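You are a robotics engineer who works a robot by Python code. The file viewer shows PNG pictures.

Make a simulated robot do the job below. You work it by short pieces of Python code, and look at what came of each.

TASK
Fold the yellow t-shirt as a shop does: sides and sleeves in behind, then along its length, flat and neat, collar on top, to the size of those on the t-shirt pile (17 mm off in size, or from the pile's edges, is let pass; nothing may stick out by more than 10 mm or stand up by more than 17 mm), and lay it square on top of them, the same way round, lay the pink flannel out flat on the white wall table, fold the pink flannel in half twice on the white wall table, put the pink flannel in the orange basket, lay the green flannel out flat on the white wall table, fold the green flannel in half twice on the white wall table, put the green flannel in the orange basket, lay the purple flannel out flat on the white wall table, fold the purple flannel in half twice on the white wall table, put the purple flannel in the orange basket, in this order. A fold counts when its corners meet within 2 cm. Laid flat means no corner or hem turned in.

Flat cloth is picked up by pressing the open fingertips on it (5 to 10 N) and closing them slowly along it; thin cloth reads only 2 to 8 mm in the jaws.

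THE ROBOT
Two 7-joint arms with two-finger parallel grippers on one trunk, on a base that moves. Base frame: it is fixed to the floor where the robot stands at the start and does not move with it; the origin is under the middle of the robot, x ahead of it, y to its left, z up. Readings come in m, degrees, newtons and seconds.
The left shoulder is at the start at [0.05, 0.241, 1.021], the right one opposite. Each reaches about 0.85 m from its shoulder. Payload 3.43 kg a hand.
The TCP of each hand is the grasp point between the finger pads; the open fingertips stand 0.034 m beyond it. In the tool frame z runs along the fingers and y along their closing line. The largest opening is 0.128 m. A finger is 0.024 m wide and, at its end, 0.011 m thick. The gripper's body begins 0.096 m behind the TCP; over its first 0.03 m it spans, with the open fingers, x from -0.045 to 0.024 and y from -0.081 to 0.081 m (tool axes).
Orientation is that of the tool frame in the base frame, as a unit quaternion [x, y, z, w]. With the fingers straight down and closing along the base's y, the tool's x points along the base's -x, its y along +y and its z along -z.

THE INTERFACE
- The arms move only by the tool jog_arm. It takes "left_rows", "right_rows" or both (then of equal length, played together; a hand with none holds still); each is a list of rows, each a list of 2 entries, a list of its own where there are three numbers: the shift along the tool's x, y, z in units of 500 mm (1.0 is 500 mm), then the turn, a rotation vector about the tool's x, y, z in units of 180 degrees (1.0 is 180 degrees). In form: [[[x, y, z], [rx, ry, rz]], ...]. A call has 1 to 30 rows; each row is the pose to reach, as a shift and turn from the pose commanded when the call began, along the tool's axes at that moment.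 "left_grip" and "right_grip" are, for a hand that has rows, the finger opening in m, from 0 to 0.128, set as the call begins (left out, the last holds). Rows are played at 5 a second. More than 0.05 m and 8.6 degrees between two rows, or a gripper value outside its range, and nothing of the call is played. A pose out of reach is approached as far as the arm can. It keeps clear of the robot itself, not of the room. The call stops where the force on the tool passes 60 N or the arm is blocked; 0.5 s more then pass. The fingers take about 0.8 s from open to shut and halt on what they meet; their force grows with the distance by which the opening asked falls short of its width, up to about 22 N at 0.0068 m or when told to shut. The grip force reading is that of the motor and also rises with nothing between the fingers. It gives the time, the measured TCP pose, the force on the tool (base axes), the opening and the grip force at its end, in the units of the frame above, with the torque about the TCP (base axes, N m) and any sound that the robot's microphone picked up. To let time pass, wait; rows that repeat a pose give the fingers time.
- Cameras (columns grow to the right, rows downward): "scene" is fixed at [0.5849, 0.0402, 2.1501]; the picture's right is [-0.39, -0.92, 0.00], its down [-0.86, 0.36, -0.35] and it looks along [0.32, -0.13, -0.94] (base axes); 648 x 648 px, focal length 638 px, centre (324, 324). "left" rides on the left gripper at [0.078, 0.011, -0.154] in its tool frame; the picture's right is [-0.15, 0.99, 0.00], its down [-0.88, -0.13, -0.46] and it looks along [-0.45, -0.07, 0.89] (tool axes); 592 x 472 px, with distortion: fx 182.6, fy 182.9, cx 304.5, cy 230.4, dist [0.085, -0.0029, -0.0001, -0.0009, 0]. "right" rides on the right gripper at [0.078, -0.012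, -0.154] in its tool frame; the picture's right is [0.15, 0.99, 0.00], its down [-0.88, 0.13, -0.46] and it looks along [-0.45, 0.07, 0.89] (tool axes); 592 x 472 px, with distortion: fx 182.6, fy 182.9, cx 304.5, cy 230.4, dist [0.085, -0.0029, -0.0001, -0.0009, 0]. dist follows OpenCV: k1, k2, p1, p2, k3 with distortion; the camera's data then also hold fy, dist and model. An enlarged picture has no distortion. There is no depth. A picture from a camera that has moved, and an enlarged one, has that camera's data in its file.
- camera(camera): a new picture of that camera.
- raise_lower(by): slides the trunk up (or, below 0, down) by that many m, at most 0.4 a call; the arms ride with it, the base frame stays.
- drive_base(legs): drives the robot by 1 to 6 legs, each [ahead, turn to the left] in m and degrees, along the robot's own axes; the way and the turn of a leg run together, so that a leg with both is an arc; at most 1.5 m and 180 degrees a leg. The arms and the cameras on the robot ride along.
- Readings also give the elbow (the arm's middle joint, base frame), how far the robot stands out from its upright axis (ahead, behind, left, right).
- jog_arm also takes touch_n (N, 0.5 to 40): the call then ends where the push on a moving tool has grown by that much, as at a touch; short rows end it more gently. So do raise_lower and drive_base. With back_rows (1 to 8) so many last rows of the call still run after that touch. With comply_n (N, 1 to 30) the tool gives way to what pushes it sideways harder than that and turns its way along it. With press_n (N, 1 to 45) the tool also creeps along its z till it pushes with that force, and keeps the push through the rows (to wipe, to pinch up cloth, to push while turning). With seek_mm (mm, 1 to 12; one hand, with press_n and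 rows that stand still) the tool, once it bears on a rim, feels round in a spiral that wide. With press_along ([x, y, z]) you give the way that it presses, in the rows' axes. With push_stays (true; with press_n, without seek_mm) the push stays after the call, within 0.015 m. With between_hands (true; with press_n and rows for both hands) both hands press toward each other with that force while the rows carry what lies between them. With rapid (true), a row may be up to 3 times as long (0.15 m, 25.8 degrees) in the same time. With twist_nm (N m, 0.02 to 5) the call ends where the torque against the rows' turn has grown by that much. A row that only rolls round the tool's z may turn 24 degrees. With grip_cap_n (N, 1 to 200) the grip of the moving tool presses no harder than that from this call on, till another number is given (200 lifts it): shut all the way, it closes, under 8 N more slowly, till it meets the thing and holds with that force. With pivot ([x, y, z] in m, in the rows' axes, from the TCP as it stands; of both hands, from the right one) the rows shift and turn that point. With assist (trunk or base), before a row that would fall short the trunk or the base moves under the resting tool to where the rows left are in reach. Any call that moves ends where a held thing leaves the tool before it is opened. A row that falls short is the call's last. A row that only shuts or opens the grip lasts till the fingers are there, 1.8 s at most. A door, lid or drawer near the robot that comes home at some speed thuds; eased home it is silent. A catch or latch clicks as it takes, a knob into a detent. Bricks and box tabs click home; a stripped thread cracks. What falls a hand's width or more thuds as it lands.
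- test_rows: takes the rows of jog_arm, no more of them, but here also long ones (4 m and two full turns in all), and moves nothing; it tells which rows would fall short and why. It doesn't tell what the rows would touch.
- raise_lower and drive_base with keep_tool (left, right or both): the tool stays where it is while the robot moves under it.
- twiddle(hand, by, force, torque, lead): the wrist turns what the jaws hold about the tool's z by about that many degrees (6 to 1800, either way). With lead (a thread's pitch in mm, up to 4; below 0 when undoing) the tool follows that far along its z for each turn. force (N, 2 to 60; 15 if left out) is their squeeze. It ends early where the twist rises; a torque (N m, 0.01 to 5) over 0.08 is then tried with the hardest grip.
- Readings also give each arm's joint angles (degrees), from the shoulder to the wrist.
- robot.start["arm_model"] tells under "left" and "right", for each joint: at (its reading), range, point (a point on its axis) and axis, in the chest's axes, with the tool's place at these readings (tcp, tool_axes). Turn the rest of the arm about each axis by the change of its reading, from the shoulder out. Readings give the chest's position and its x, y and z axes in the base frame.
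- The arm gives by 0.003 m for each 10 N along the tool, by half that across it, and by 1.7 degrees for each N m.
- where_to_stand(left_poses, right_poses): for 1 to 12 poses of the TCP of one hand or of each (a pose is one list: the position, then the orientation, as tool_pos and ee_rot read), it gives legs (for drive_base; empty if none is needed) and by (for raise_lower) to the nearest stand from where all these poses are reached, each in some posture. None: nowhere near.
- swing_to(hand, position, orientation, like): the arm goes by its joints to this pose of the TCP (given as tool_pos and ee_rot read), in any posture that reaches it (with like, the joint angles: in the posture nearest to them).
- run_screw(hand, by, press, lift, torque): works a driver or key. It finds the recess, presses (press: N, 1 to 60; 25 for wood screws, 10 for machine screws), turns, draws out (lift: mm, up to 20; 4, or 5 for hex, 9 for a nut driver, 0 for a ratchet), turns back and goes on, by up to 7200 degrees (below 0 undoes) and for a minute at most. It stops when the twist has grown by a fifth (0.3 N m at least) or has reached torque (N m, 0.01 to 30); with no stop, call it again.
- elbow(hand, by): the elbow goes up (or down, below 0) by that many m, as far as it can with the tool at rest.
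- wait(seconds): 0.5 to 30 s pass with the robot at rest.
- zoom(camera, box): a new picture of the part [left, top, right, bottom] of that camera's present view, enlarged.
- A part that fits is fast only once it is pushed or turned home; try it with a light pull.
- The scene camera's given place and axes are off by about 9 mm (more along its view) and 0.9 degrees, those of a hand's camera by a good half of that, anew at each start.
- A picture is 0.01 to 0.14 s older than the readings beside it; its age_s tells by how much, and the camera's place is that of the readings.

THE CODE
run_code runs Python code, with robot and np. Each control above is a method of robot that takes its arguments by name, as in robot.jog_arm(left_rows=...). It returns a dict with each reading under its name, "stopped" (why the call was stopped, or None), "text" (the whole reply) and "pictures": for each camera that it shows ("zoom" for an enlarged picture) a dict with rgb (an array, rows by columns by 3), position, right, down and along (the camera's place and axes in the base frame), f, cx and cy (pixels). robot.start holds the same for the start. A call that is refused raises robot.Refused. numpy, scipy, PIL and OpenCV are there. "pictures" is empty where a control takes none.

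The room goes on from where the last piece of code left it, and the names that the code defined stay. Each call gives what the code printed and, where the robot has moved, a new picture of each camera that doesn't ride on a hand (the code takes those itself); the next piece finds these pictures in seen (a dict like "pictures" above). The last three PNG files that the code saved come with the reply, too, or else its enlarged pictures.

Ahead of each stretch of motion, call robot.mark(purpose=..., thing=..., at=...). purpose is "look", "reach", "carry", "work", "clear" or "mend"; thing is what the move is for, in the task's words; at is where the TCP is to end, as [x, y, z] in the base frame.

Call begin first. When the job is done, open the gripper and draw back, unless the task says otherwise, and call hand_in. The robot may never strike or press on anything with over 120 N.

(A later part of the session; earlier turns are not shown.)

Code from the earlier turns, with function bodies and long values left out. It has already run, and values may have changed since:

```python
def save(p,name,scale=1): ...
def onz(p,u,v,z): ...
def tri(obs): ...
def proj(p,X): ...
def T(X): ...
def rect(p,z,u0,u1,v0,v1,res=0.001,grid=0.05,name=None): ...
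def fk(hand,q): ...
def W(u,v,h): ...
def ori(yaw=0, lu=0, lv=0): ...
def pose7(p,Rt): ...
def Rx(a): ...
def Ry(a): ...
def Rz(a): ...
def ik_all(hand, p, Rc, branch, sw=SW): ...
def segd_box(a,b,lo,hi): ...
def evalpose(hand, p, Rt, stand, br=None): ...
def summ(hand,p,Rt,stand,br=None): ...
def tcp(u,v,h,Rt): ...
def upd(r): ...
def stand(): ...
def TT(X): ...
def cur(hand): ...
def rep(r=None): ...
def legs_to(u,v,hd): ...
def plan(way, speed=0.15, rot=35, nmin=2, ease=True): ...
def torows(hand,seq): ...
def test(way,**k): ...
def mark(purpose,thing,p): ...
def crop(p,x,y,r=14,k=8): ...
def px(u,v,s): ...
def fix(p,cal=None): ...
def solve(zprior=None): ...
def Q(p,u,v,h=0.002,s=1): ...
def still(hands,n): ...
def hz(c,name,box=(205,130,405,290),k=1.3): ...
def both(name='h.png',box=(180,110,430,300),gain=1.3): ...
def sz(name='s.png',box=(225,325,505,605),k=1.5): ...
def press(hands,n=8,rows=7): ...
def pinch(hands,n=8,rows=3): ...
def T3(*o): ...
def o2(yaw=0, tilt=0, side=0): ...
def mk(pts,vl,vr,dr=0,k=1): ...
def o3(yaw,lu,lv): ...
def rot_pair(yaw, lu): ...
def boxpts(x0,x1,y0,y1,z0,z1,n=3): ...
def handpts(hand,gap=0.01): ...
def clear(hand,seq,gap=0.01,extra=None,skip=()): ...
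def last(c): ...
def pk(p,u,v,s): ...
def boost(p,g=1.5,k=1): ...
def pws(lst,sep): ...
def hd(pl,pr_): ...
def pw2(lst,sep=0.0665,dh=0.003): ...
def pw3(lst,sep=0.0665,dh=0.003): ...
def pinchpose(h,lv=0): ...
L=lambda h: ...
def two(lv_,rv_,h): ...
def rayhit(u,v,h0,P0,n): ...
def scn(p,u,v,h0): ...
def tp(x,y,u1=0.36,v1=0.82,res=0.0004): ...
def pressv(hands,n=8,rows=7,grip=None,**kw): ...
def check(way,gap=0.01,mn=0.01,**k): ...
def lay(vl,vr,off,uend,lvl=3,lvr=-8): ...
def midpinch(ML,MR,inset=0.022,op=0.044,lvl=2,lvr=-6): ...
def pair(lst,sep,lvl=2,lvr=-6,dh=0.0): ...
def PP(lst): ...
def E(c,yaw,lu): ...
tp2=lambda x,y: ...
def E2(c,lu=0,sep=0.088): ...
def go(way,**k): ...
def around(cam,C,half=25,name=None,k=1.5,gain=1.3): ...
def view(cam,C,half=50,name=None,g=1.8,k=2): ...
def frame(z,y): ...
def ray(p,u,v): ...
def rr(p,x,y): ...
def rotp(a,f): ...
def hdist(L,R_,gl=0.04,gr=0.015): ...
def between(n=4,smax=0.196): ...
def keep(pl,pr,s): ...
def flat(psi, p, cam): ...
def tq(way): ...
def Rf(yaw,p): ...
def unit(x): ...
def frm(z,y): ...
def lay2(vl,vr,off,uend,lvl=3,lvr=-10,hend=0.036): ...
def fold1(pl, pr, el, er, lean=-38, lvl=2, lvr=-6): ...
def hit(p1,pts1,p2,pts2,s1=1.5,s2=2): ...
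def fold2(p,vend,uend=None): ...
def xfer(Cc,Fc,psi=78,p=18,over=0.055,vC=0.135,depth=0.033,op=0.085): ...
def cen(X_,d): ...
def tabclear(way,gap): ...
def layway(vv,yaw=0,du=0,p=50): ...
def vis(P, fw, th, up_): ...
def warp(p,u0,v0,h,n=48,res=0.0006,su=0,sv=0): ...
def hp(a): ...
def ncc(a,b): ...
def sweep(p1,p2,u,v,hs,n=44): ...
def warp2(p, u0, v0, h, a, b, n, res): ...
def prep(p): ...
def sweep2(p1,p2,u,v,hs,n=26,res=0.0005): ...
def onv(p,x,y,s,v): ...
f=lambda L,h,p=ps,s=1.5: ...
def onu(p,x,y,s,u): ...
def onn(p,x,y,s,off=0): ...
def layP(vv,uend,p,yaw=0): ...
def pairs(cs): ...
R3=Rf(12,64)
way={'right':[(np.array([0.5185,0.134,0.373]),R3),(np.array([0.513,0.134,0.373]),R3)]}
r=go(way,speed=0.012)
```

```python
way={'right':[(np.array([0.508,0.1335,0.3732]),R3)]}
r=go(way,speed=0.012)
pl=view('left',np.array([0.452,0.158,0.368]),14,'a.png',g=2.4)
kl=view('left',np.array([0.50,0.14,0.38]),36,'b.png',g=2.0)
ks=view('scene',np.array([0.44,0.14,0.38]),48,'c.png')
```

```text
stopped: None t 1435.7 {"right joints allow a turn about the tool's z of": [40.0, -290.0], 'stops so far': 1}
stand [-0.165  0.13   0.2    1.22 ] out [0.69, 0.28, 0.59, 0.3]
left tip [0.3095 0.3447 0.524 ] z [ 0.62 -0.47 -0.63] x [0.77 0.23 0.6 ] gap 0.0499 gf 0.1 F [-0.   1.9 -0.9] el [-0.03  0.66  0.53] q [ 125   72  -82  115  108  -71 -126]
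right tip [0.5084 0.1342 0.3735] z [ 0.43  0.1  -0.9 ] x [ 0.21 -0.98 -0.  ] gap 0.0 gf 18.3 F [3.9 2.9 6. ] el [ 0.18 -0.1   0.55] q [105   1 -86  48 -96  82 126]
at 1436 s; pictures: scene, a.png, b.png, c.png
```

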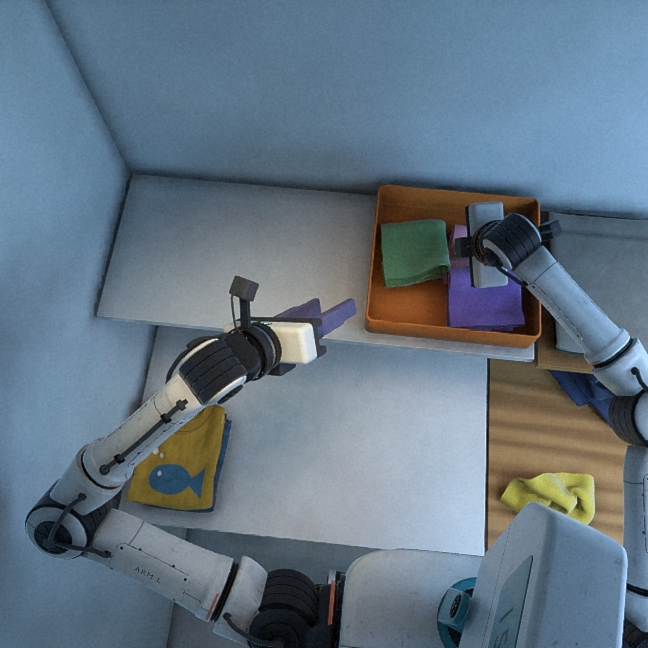

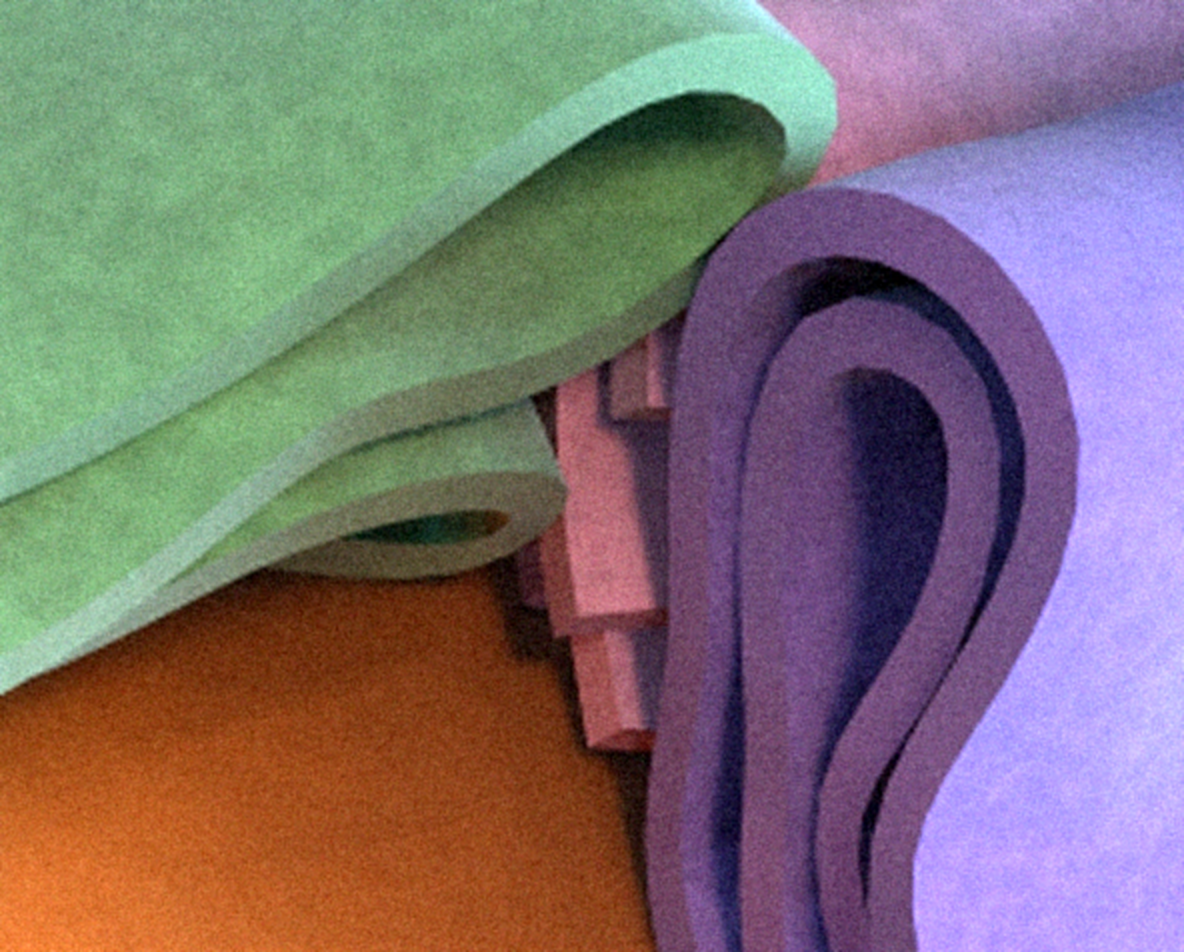

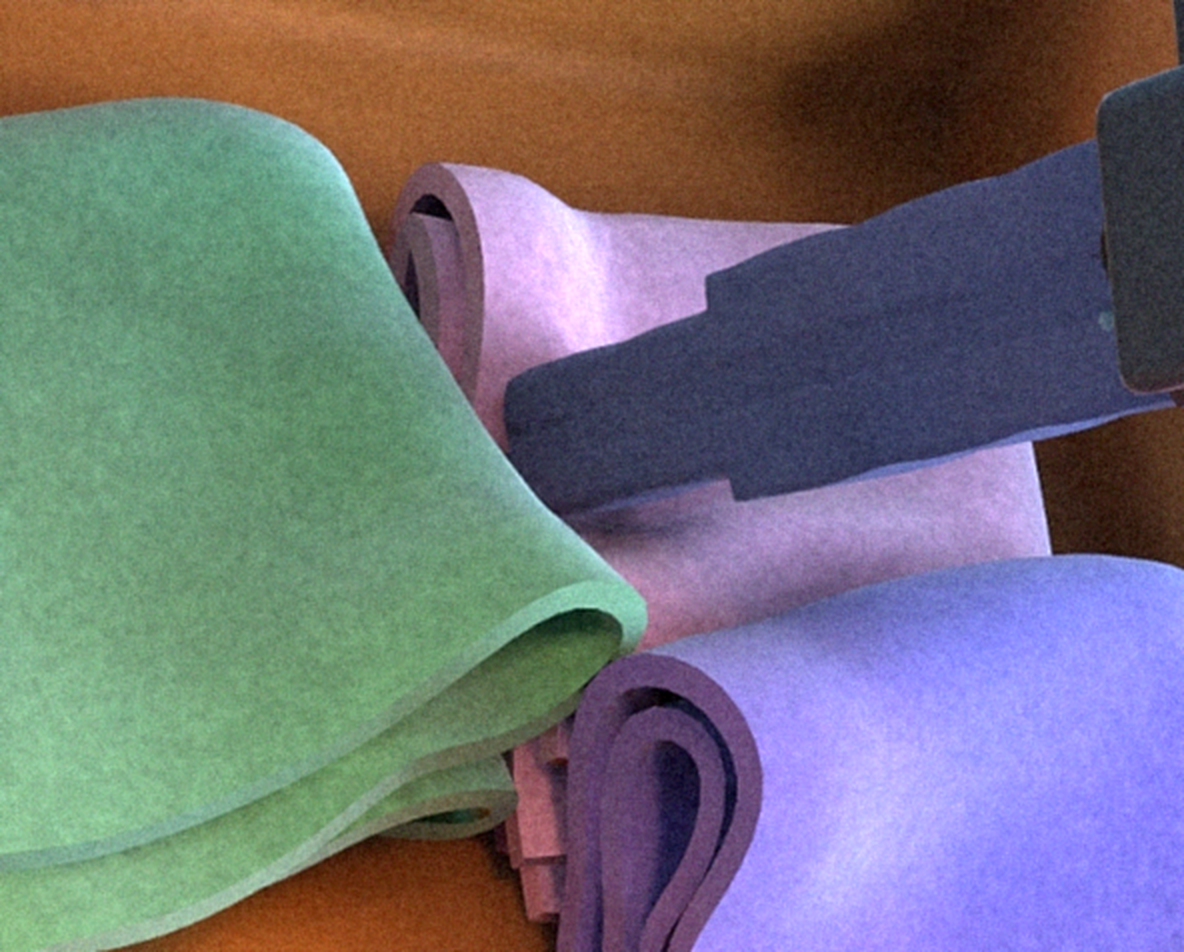

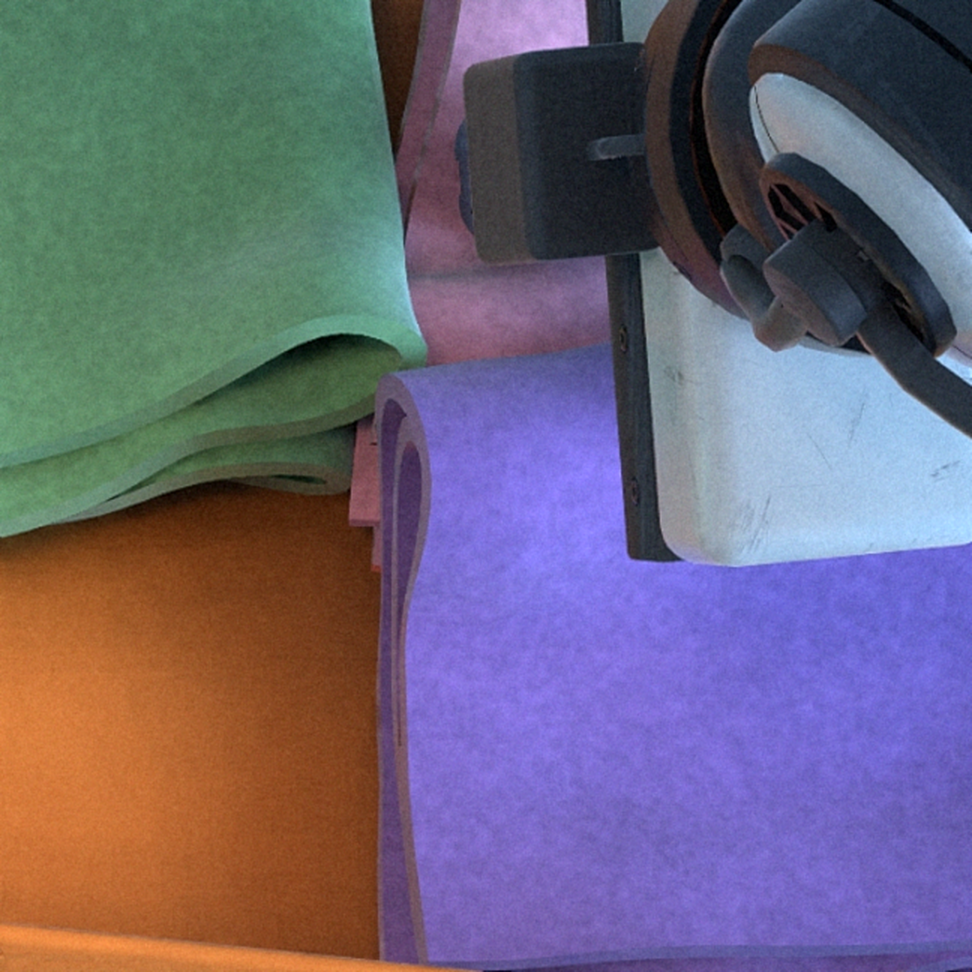

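```python
ps=view('scene',np.array([0.45,0.158,0.368]),10,'c.png',g=1.5)
from PIL import Image
im=Image.open('c.png');a=np.asarray(im).astype(float);Image.fromarray(np.clip(255*(a/255)**0.6,0,255).astype('uint8')).save('c.png')
for ht in (0.372,0.374,0.376): print(ht,Q(pl,648,407,ht,2))
pairs({'top':Q(pl,648,407,0.374,2),'2':Q(pl,577,613,0.3672,2),'3':Q(pl,617,730,0.3627,2),'bot':Q(pl,545,590,0.3595,2)})
```

```text
0.372 [0.456  0.1572 0.372 ]
0.374 [0.4547 0.1589 0.374 ]
0.376 [0.4535 0.1607 0.376 ]
top [0.4547 0.1589 0.374 ]
2 [0.4426 0.1647 0.3672]
3 [0.4359 0.1605 0.3627]
bot [0.449  0.1603 0.3595]
top 2 0.0134 0.0151
top 3 0.0189 0.022
top bot 0.0059 0.0157
2 3 0.0078 0.009
2 bot 0.0078 0.0109
3 bot 0.0131 0.0135
at 1436 s; pictures: c.png
```

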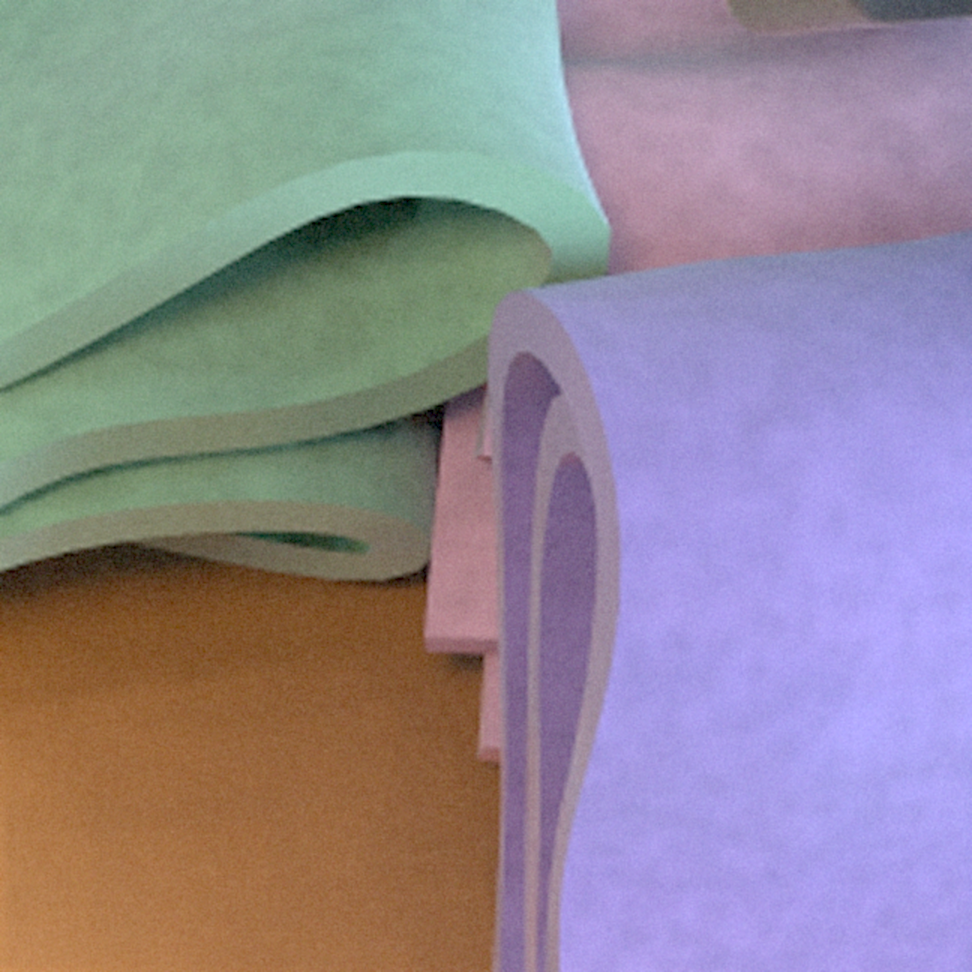

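```python
t1,e=T3(pk(pl,648,407,2),pk(ps,486,453,1.5));print(t1,e)
t2,e=T3(pk(pl,577,613,2),pk(ps,428,637,1.5));print(t2,e)
t3,e=T3(pk(pl,617,730,2),pk(ps,484,747,1.5));print(t3,e)
print(np.linalg.norm((t1-t3)[:2]),np.linalg.norm(t1-t3))
```

```text
[0.4519 0.1614 0.3765] [0.001, 0.001]
[0.4422 0.1633 0.3653] [0.0013, 0.0013]
[0.4365 0.1579 0.3593] [0.0012, 0.0012]
0.01579271984174989 0.02335058885767124
at 1436 s; pictures: none, as the robot has not moved
```

```python
mark('clear','pink flannel',[0.385,0.125,0.47])
r=go({'right':[(np.array([0.508,0.1335,0.386]),R3)]},speed=0.025,quiet=True)
way={'right':[(np.array([0.505,0.1335,0.42]),R3),(np.array([0.47,0.132,0.455]),Rf(15,62)),(np.array([0.385,0.125,0.47]),Rf(18,59))]}
if check(way,0.0,mn=0.004,skip=('basket',)): r=go(way,speed=0.12)
pl=view('left',np.array([0.452,0.158,0.368]),14,'a.png',g=2.4)
kl=view('left',np.array([0.46,0.14,0.38]),70,'b.png',g=1.9)
ps=view('scene',np.array([0.45,0.158,0.368]),10,'c.png',g=1.5)
im=Image.open('c.png');a=np.asarray(im).astype(float);Image.fromarray(np.clip(255*(a/255)**0.6,0,255).astype('uint8')).save('c.png')
```

```text
right {'shelf': (0.027, 'fing', 0)}
hands 0.19 6 of 8
8 rows; every row is in reach
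stopped: None t 1439.5 {"right joints allow a turn about the tool's z of": [30.0, -310.0], 'stops so far': 1}
stand [-0.165  0.13   0.1    1.22 ] out [0.56, 0.28, 0.59, 0.38]
left tip [0.3095 0.3449 0.5239] z [ 0.62 -0.47 -0.63] x [0.77 0.23 0.6 ] gap 0.0499 gf 0.0 F [ 0.4  1.5 -0.5] el [-0.03  0.66  0.53] q [ 125   72  -82  115  108  -71 -126]
right tip [0.3852 0.1247 0.4696] z [ 0.49  0.16 -0.86] x [ 0.31 -0.95 -0.  ] gap 0.0 gf 17.3 F [-0.8  0.2  0.5] el [ 0.16 -0.18  0.59] q [115  17 -79  84 -92  90 141]
at 1440 s; pictures: scene, a.png, b.png, c.png
```

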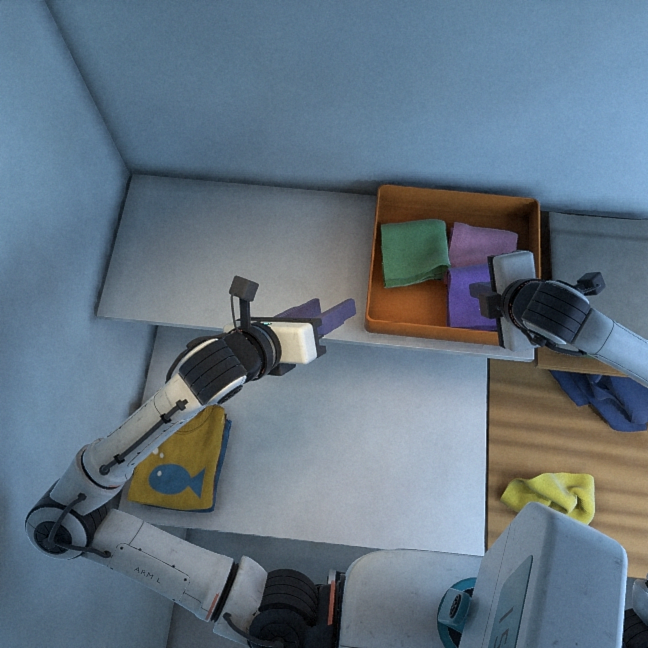

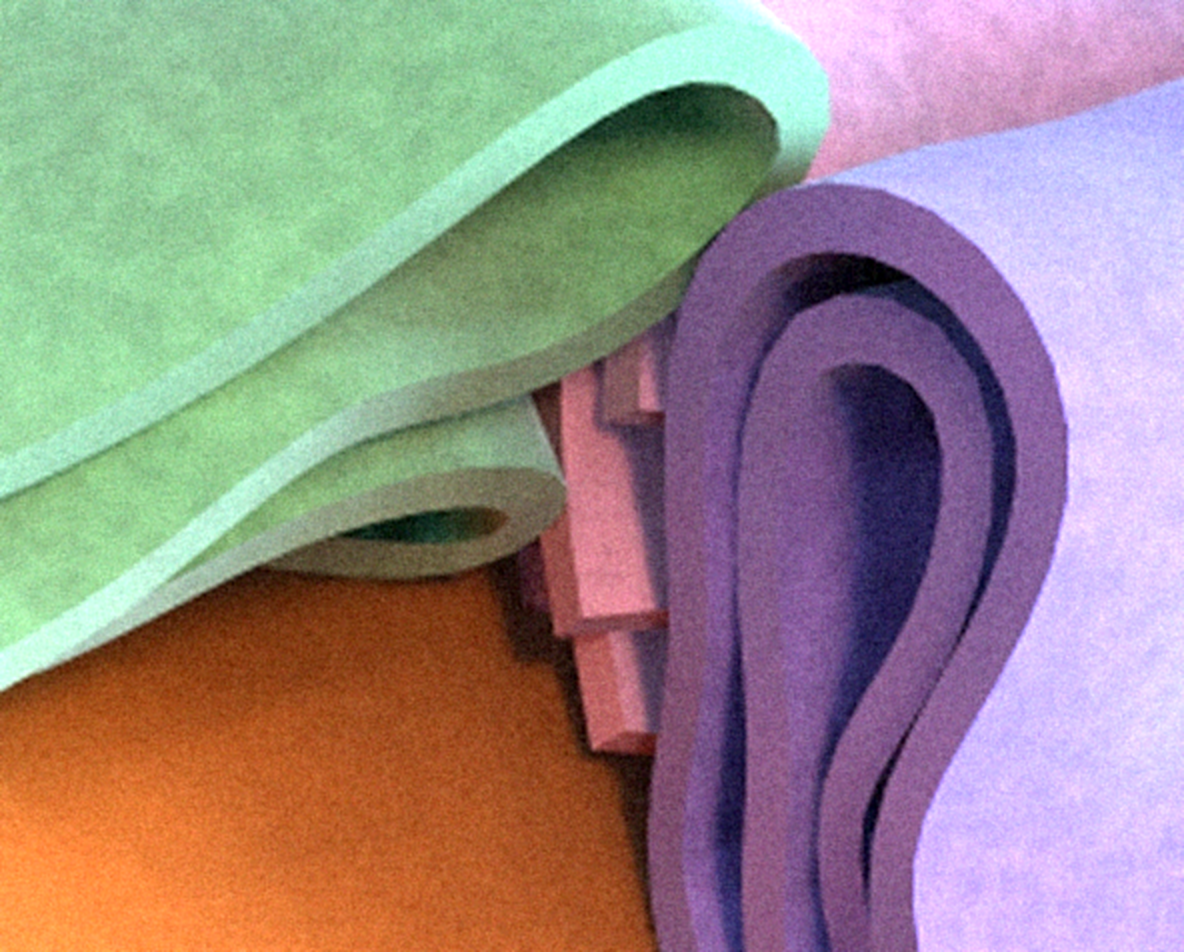

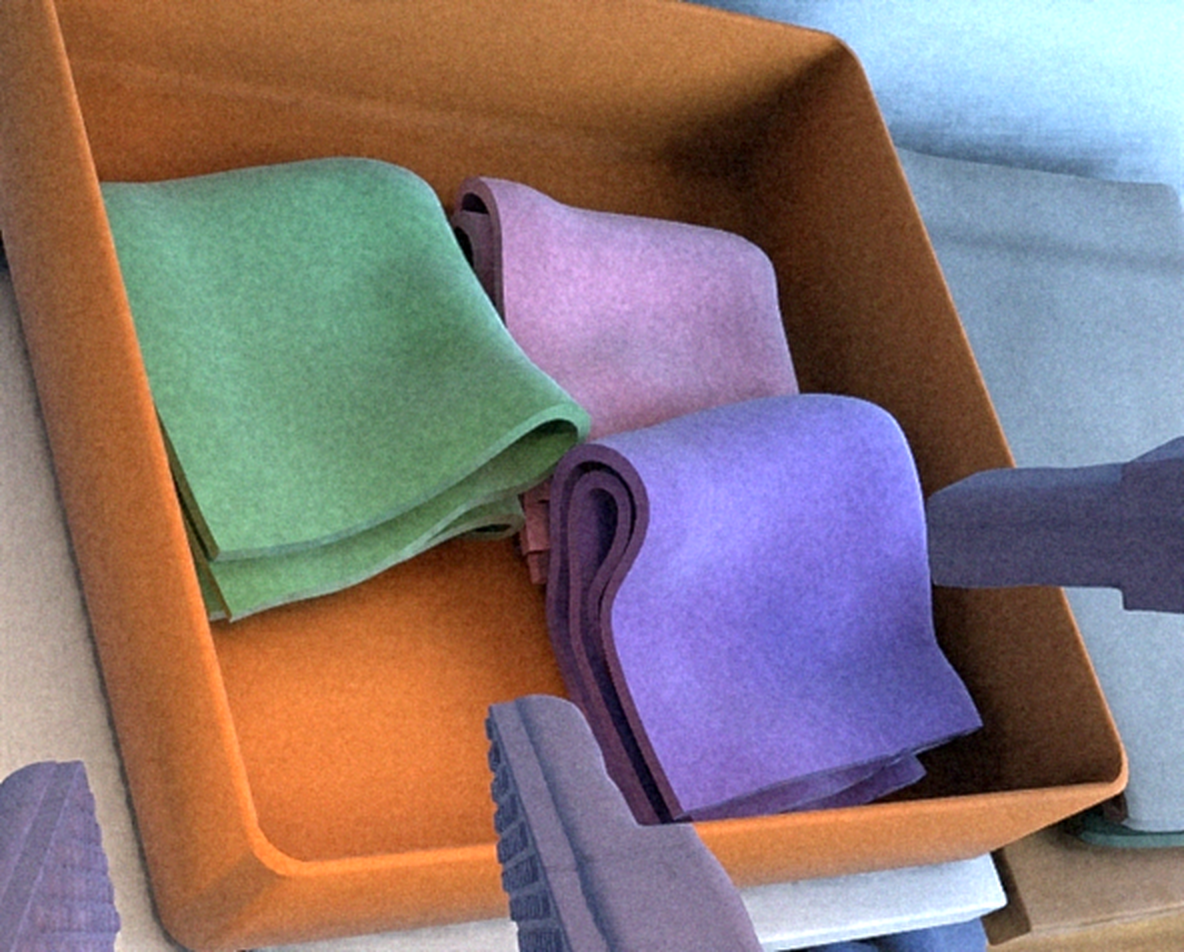

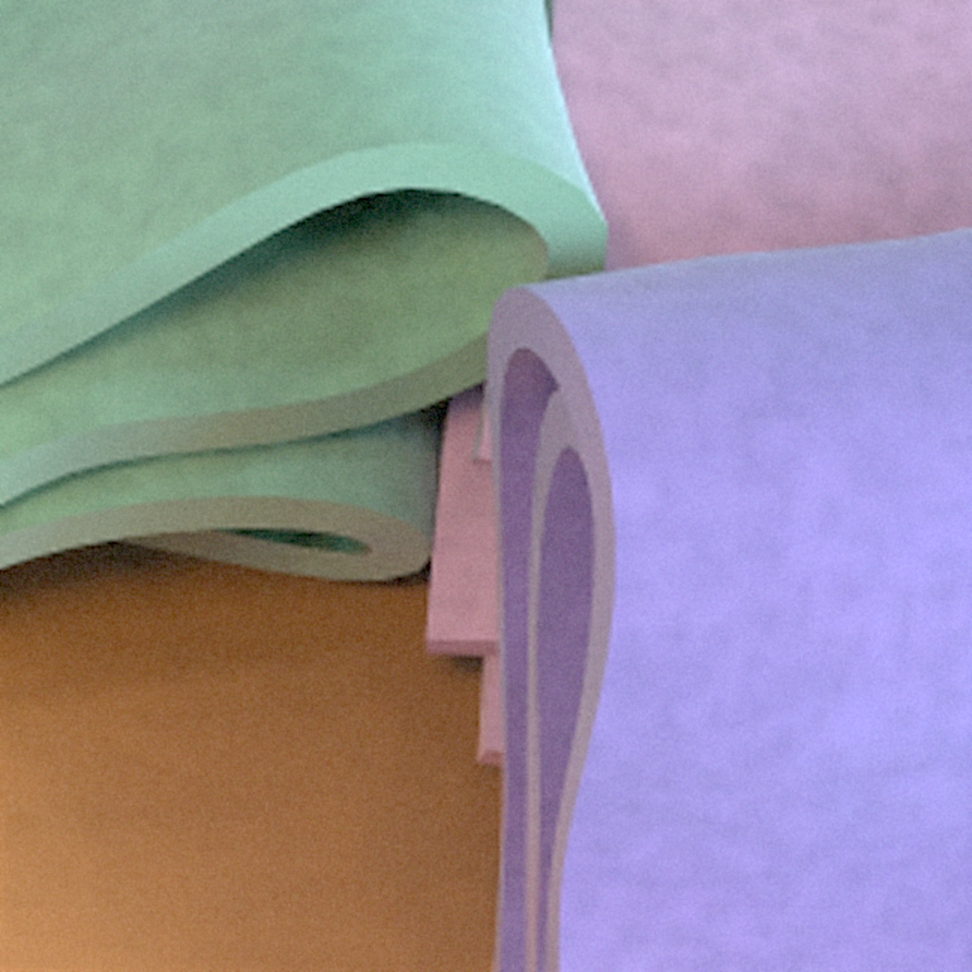

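```python
t1,e=T3(pk(pl,641,412,2),pk(ps,483,456,1.5));print(t1,e)
t2,e=T3(pk(pl,581,615,2),pk(ps,429,640,1.5));print(t2,e)
t3,e=T3(pk(pl,621,733,2),pk(ps,484,750,1.5));print(t3,e)
pairs({'top':t1,'2':t2,'3':t3,'bot':Q(pl,549,593,0.3595,2)})
pr=view('right',np.array([0.37,0.085,0.37]),70,'b.png',g=2.0)
pl2=view('left',np.array([0.39,0.085,0.38]),40,'a.png',g=1.8)
```

```text
[0.452  0.1615 0.3756] [0.001, 0.001]
[0.4419 0.1632 0.3654] [0.0013, 0.0013]
[0.4361 0.1579 0.3595] [0.0011, 0.0011]
top [0.452  0.1615 0.3756]
2 [0.4419 0.1632 0.3654]
3 [0.4361 0.1579 0.3595]
bot [0.4486 0.1602 0.3595]
top 2 0.0102 0.0145
top 3 0.0163 0.0229
top bot 0.0036 0.0165
2 3 0.0079 0.0098
2 bot 0.0074 0.0094
3 bot 0.0127 0.0127
at 1440 s; pictures: b.png, a.png
```

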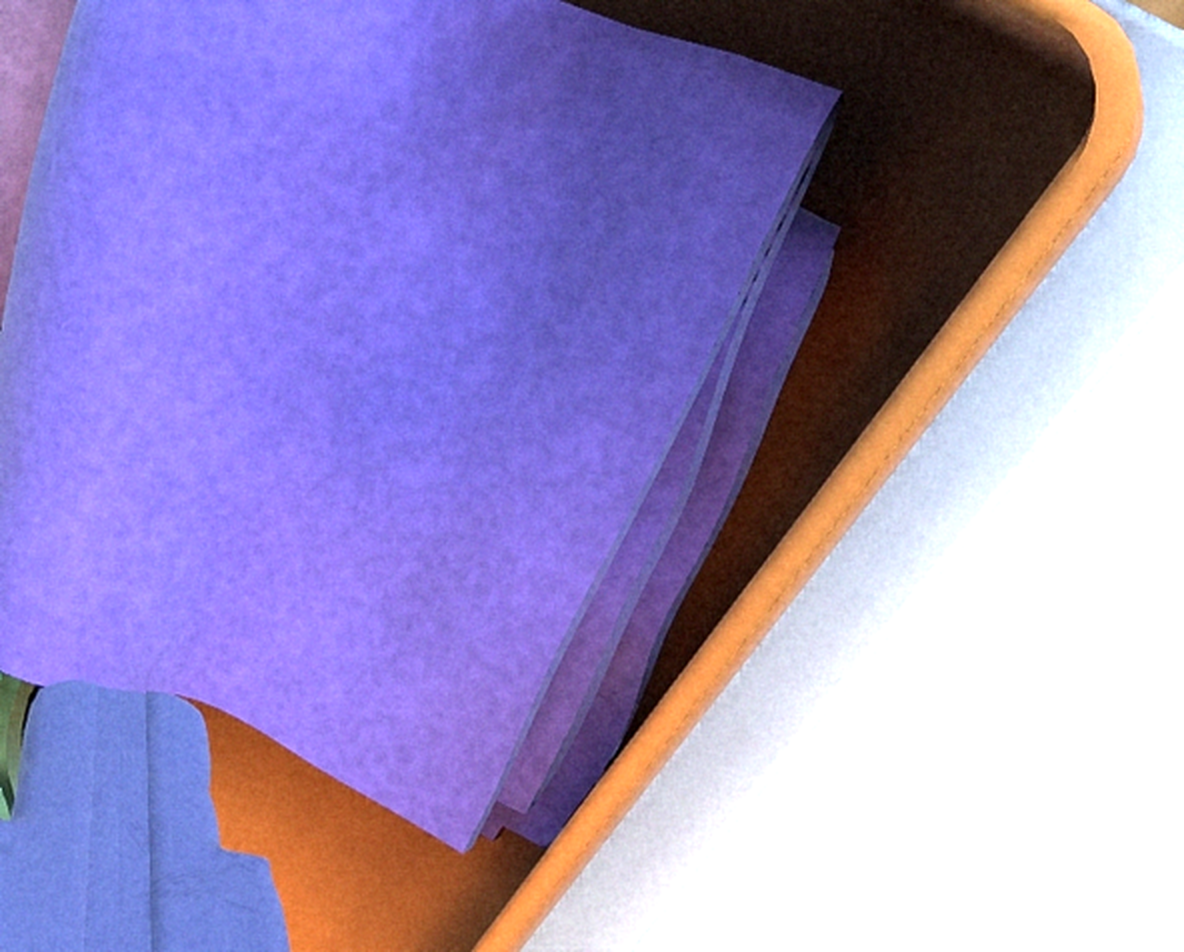

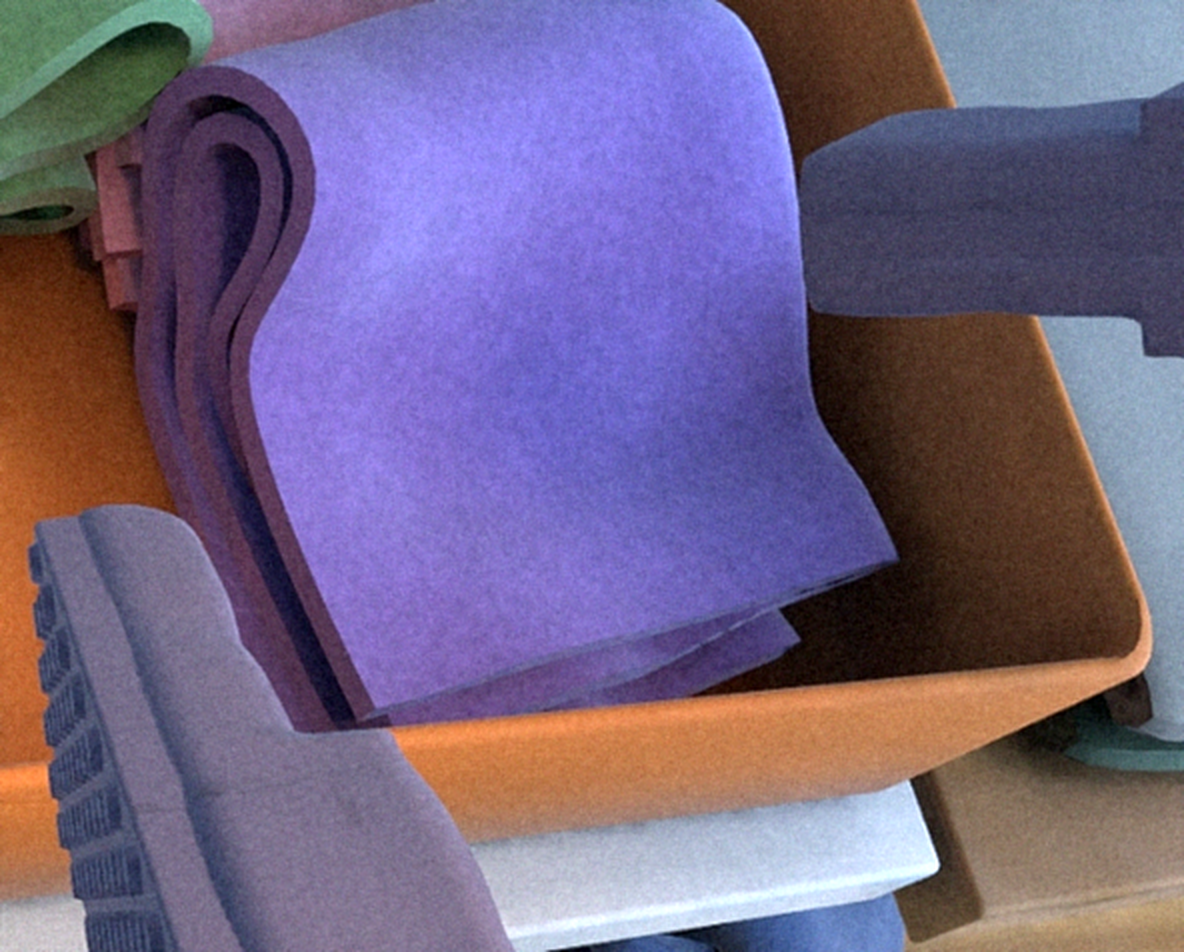

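```python
pL,RL=cur('left')
ok=False
for tr,Rr,tl in (([0.27,0.09,0.52],Rf(22,52),[0.25,0.37,0.54]),([0.29,0.08,0.52],Rf(22,52),[0.27,0.36,0.54]),([0.30,0.06,0.52],Rf(22,52),[0.28,0.36,0.54])):
    way={'right':[(np.array(tr),Rr)],'left':[(np.array(tl),RL)]}
    if check(way,0.06,mn=0.01): ok=True;break
if ok:
    mark('clear','orange basket',tr)
    r=go(way,speed=0.13,grip={'right':0.06,'left':0.06})
```

```text
right {'basket': (0.011, 'fing', 0)}
left {}
hands 0.167 0 of 7
7 rows; every row is in reach
stopped: None t 1442.2 {"left joints allow a turn about the tool's z of": [40.0, -300.0], "right joints allow a turn about the tool's z of": [20.0, -320.0], 'stops so far': 1}
stand [-0.165  0.13   0.1    1.221] out [0.47, 0.28, 0.61, 0.45]
left tip [0.2489 0.37   0.5399] z [ 0.62 -0.47 -0.63] x [0.77 0.23 0.6 ] gap 0.0598 gf 0.0 F [ 0.5  2.4 -0.6] el [-0.06  0.67  0.51] q [ 128   80  -76  120  114  -79 -126]
right tip [0.2698 0.0899 0.5199] z [ 0.57  0.23 -0.79] x [ 0.37 -0.93  0.  ] gap 0.0599 gf 0.0 F [-0.9  1.7  1.5] el [ 0.11 -0.25  0.62] q [123  30 -71 110 -84  94 153]
at 1442 s; pictures: scene
```

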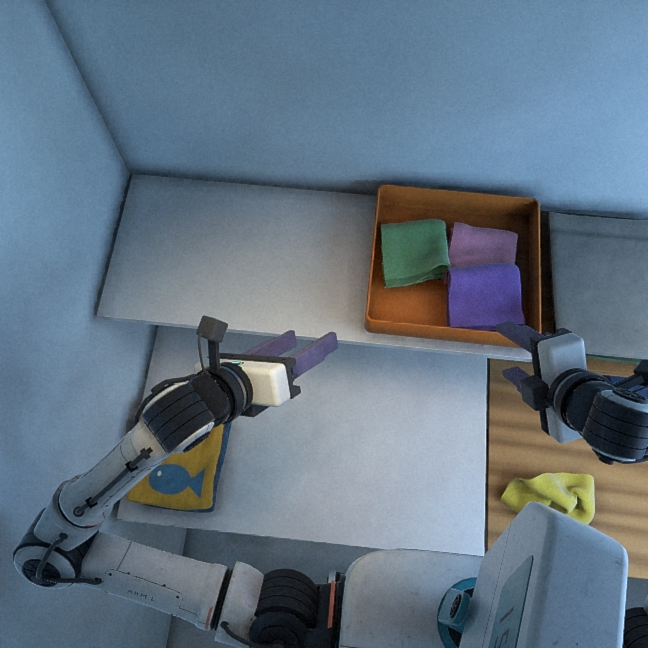

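```python
ps=view('scene',np.array([0.47,0.15,0.38]),100,'a.png')
ps2=view('scene',np.array([0.14,0.66,0.05]),75,'b.png')
p=robot.camera(camera='left')['pictures']['left']
Image.fromarray(p['rgb']).resize((1184,944)).save('c.png')
```

```text
at 1442 s; pictures: a.png, b.png, c.png
```

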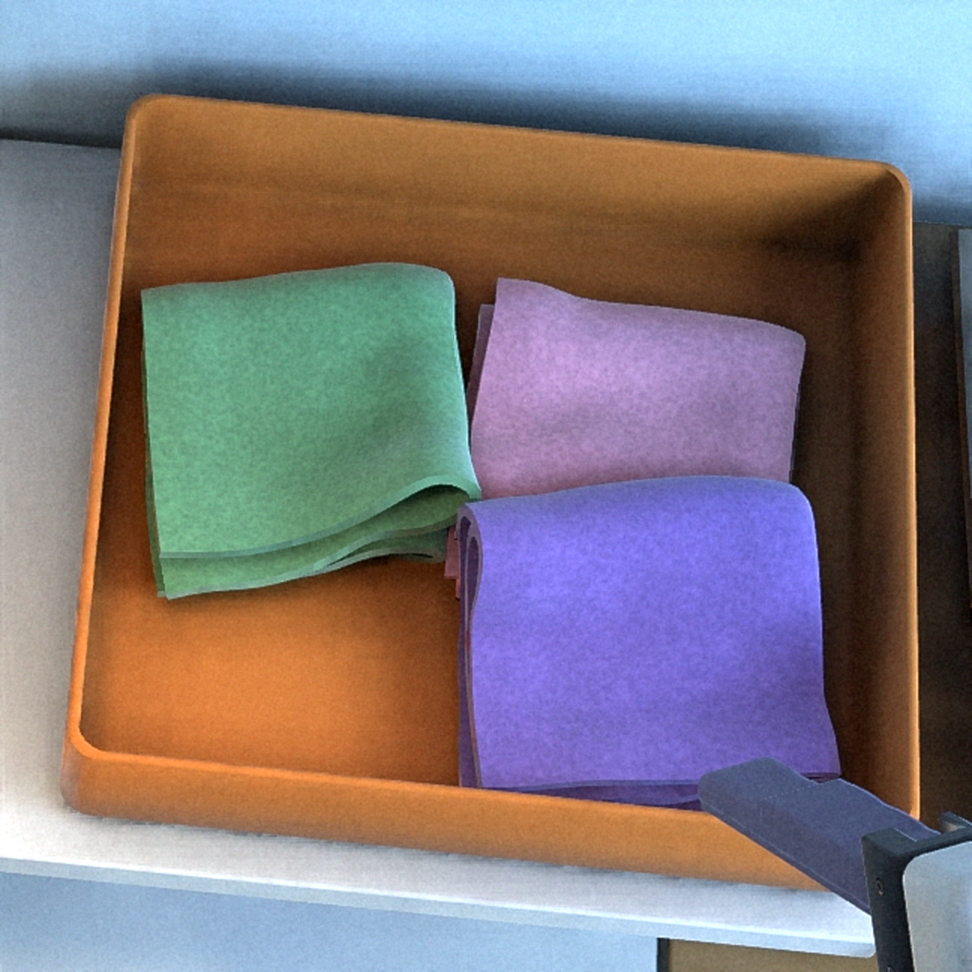

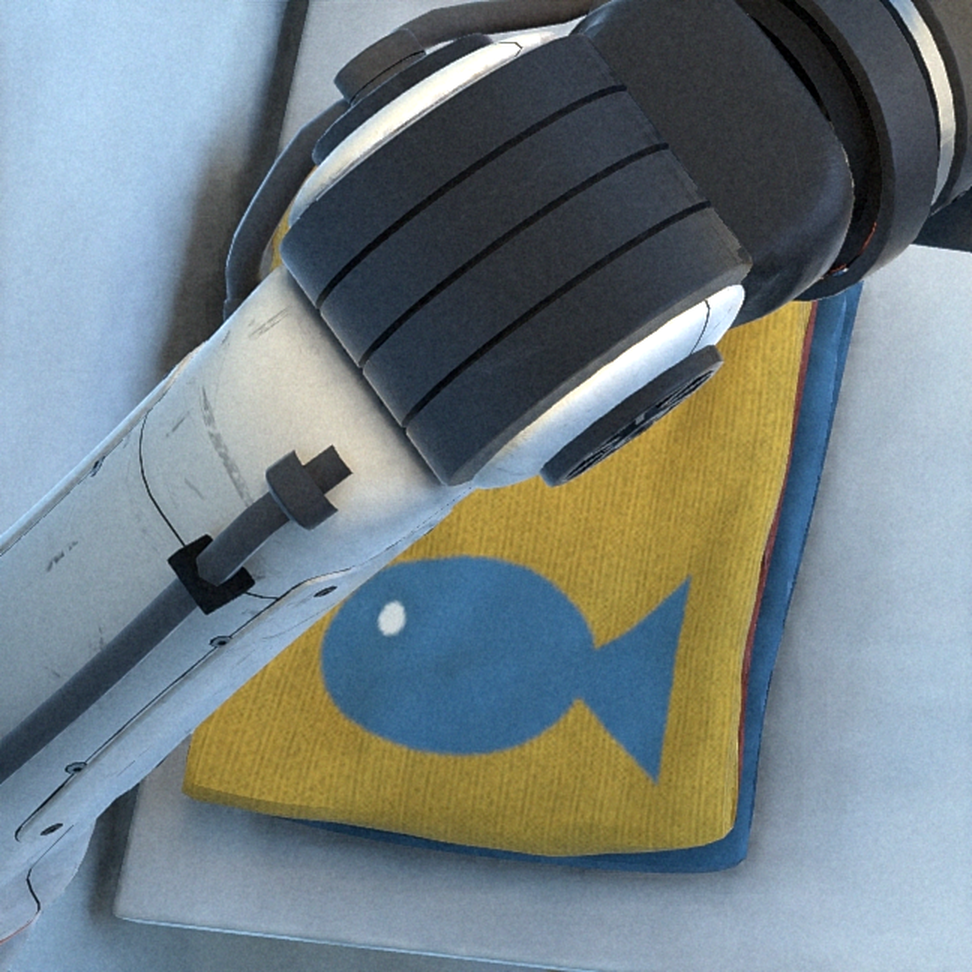

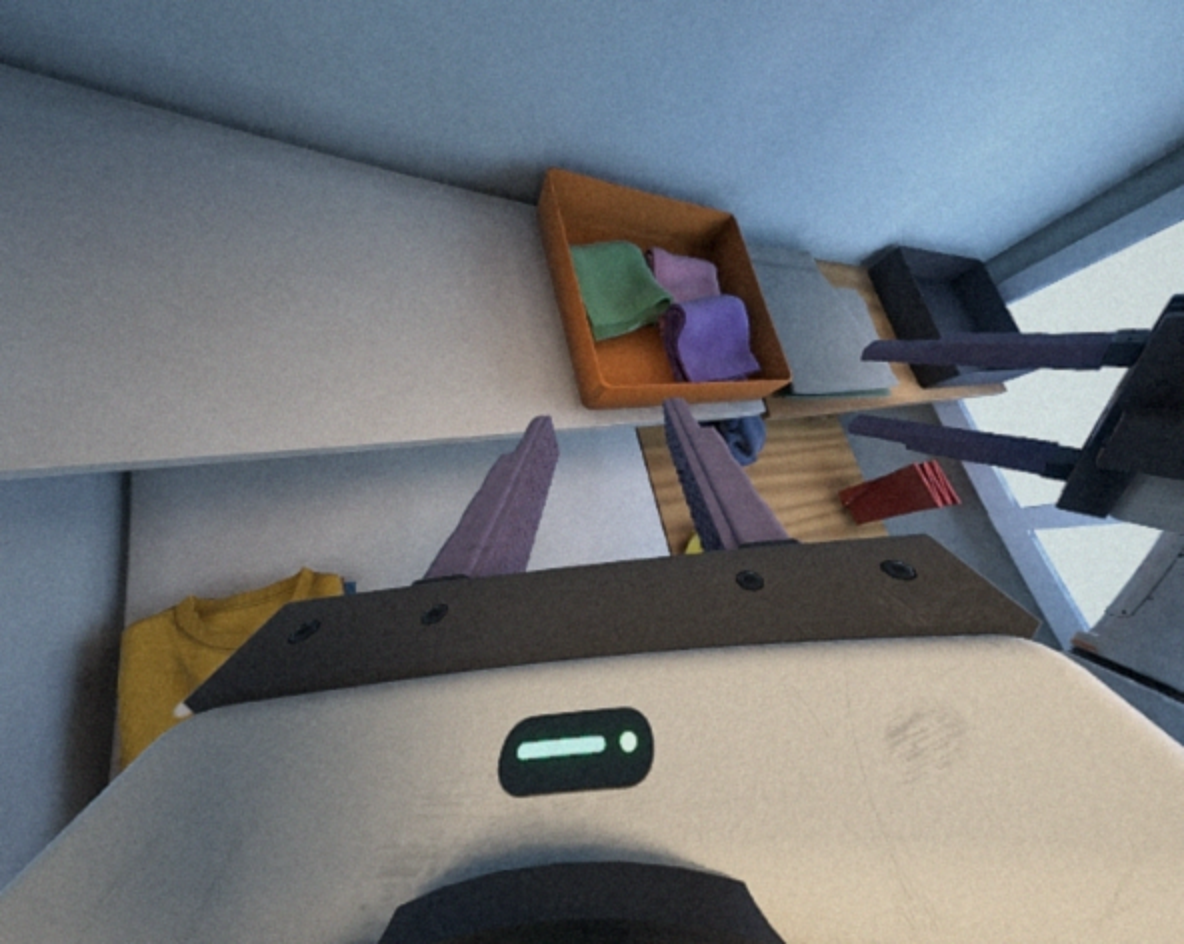

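Request:
hand_in()

```text
Handed in.
```

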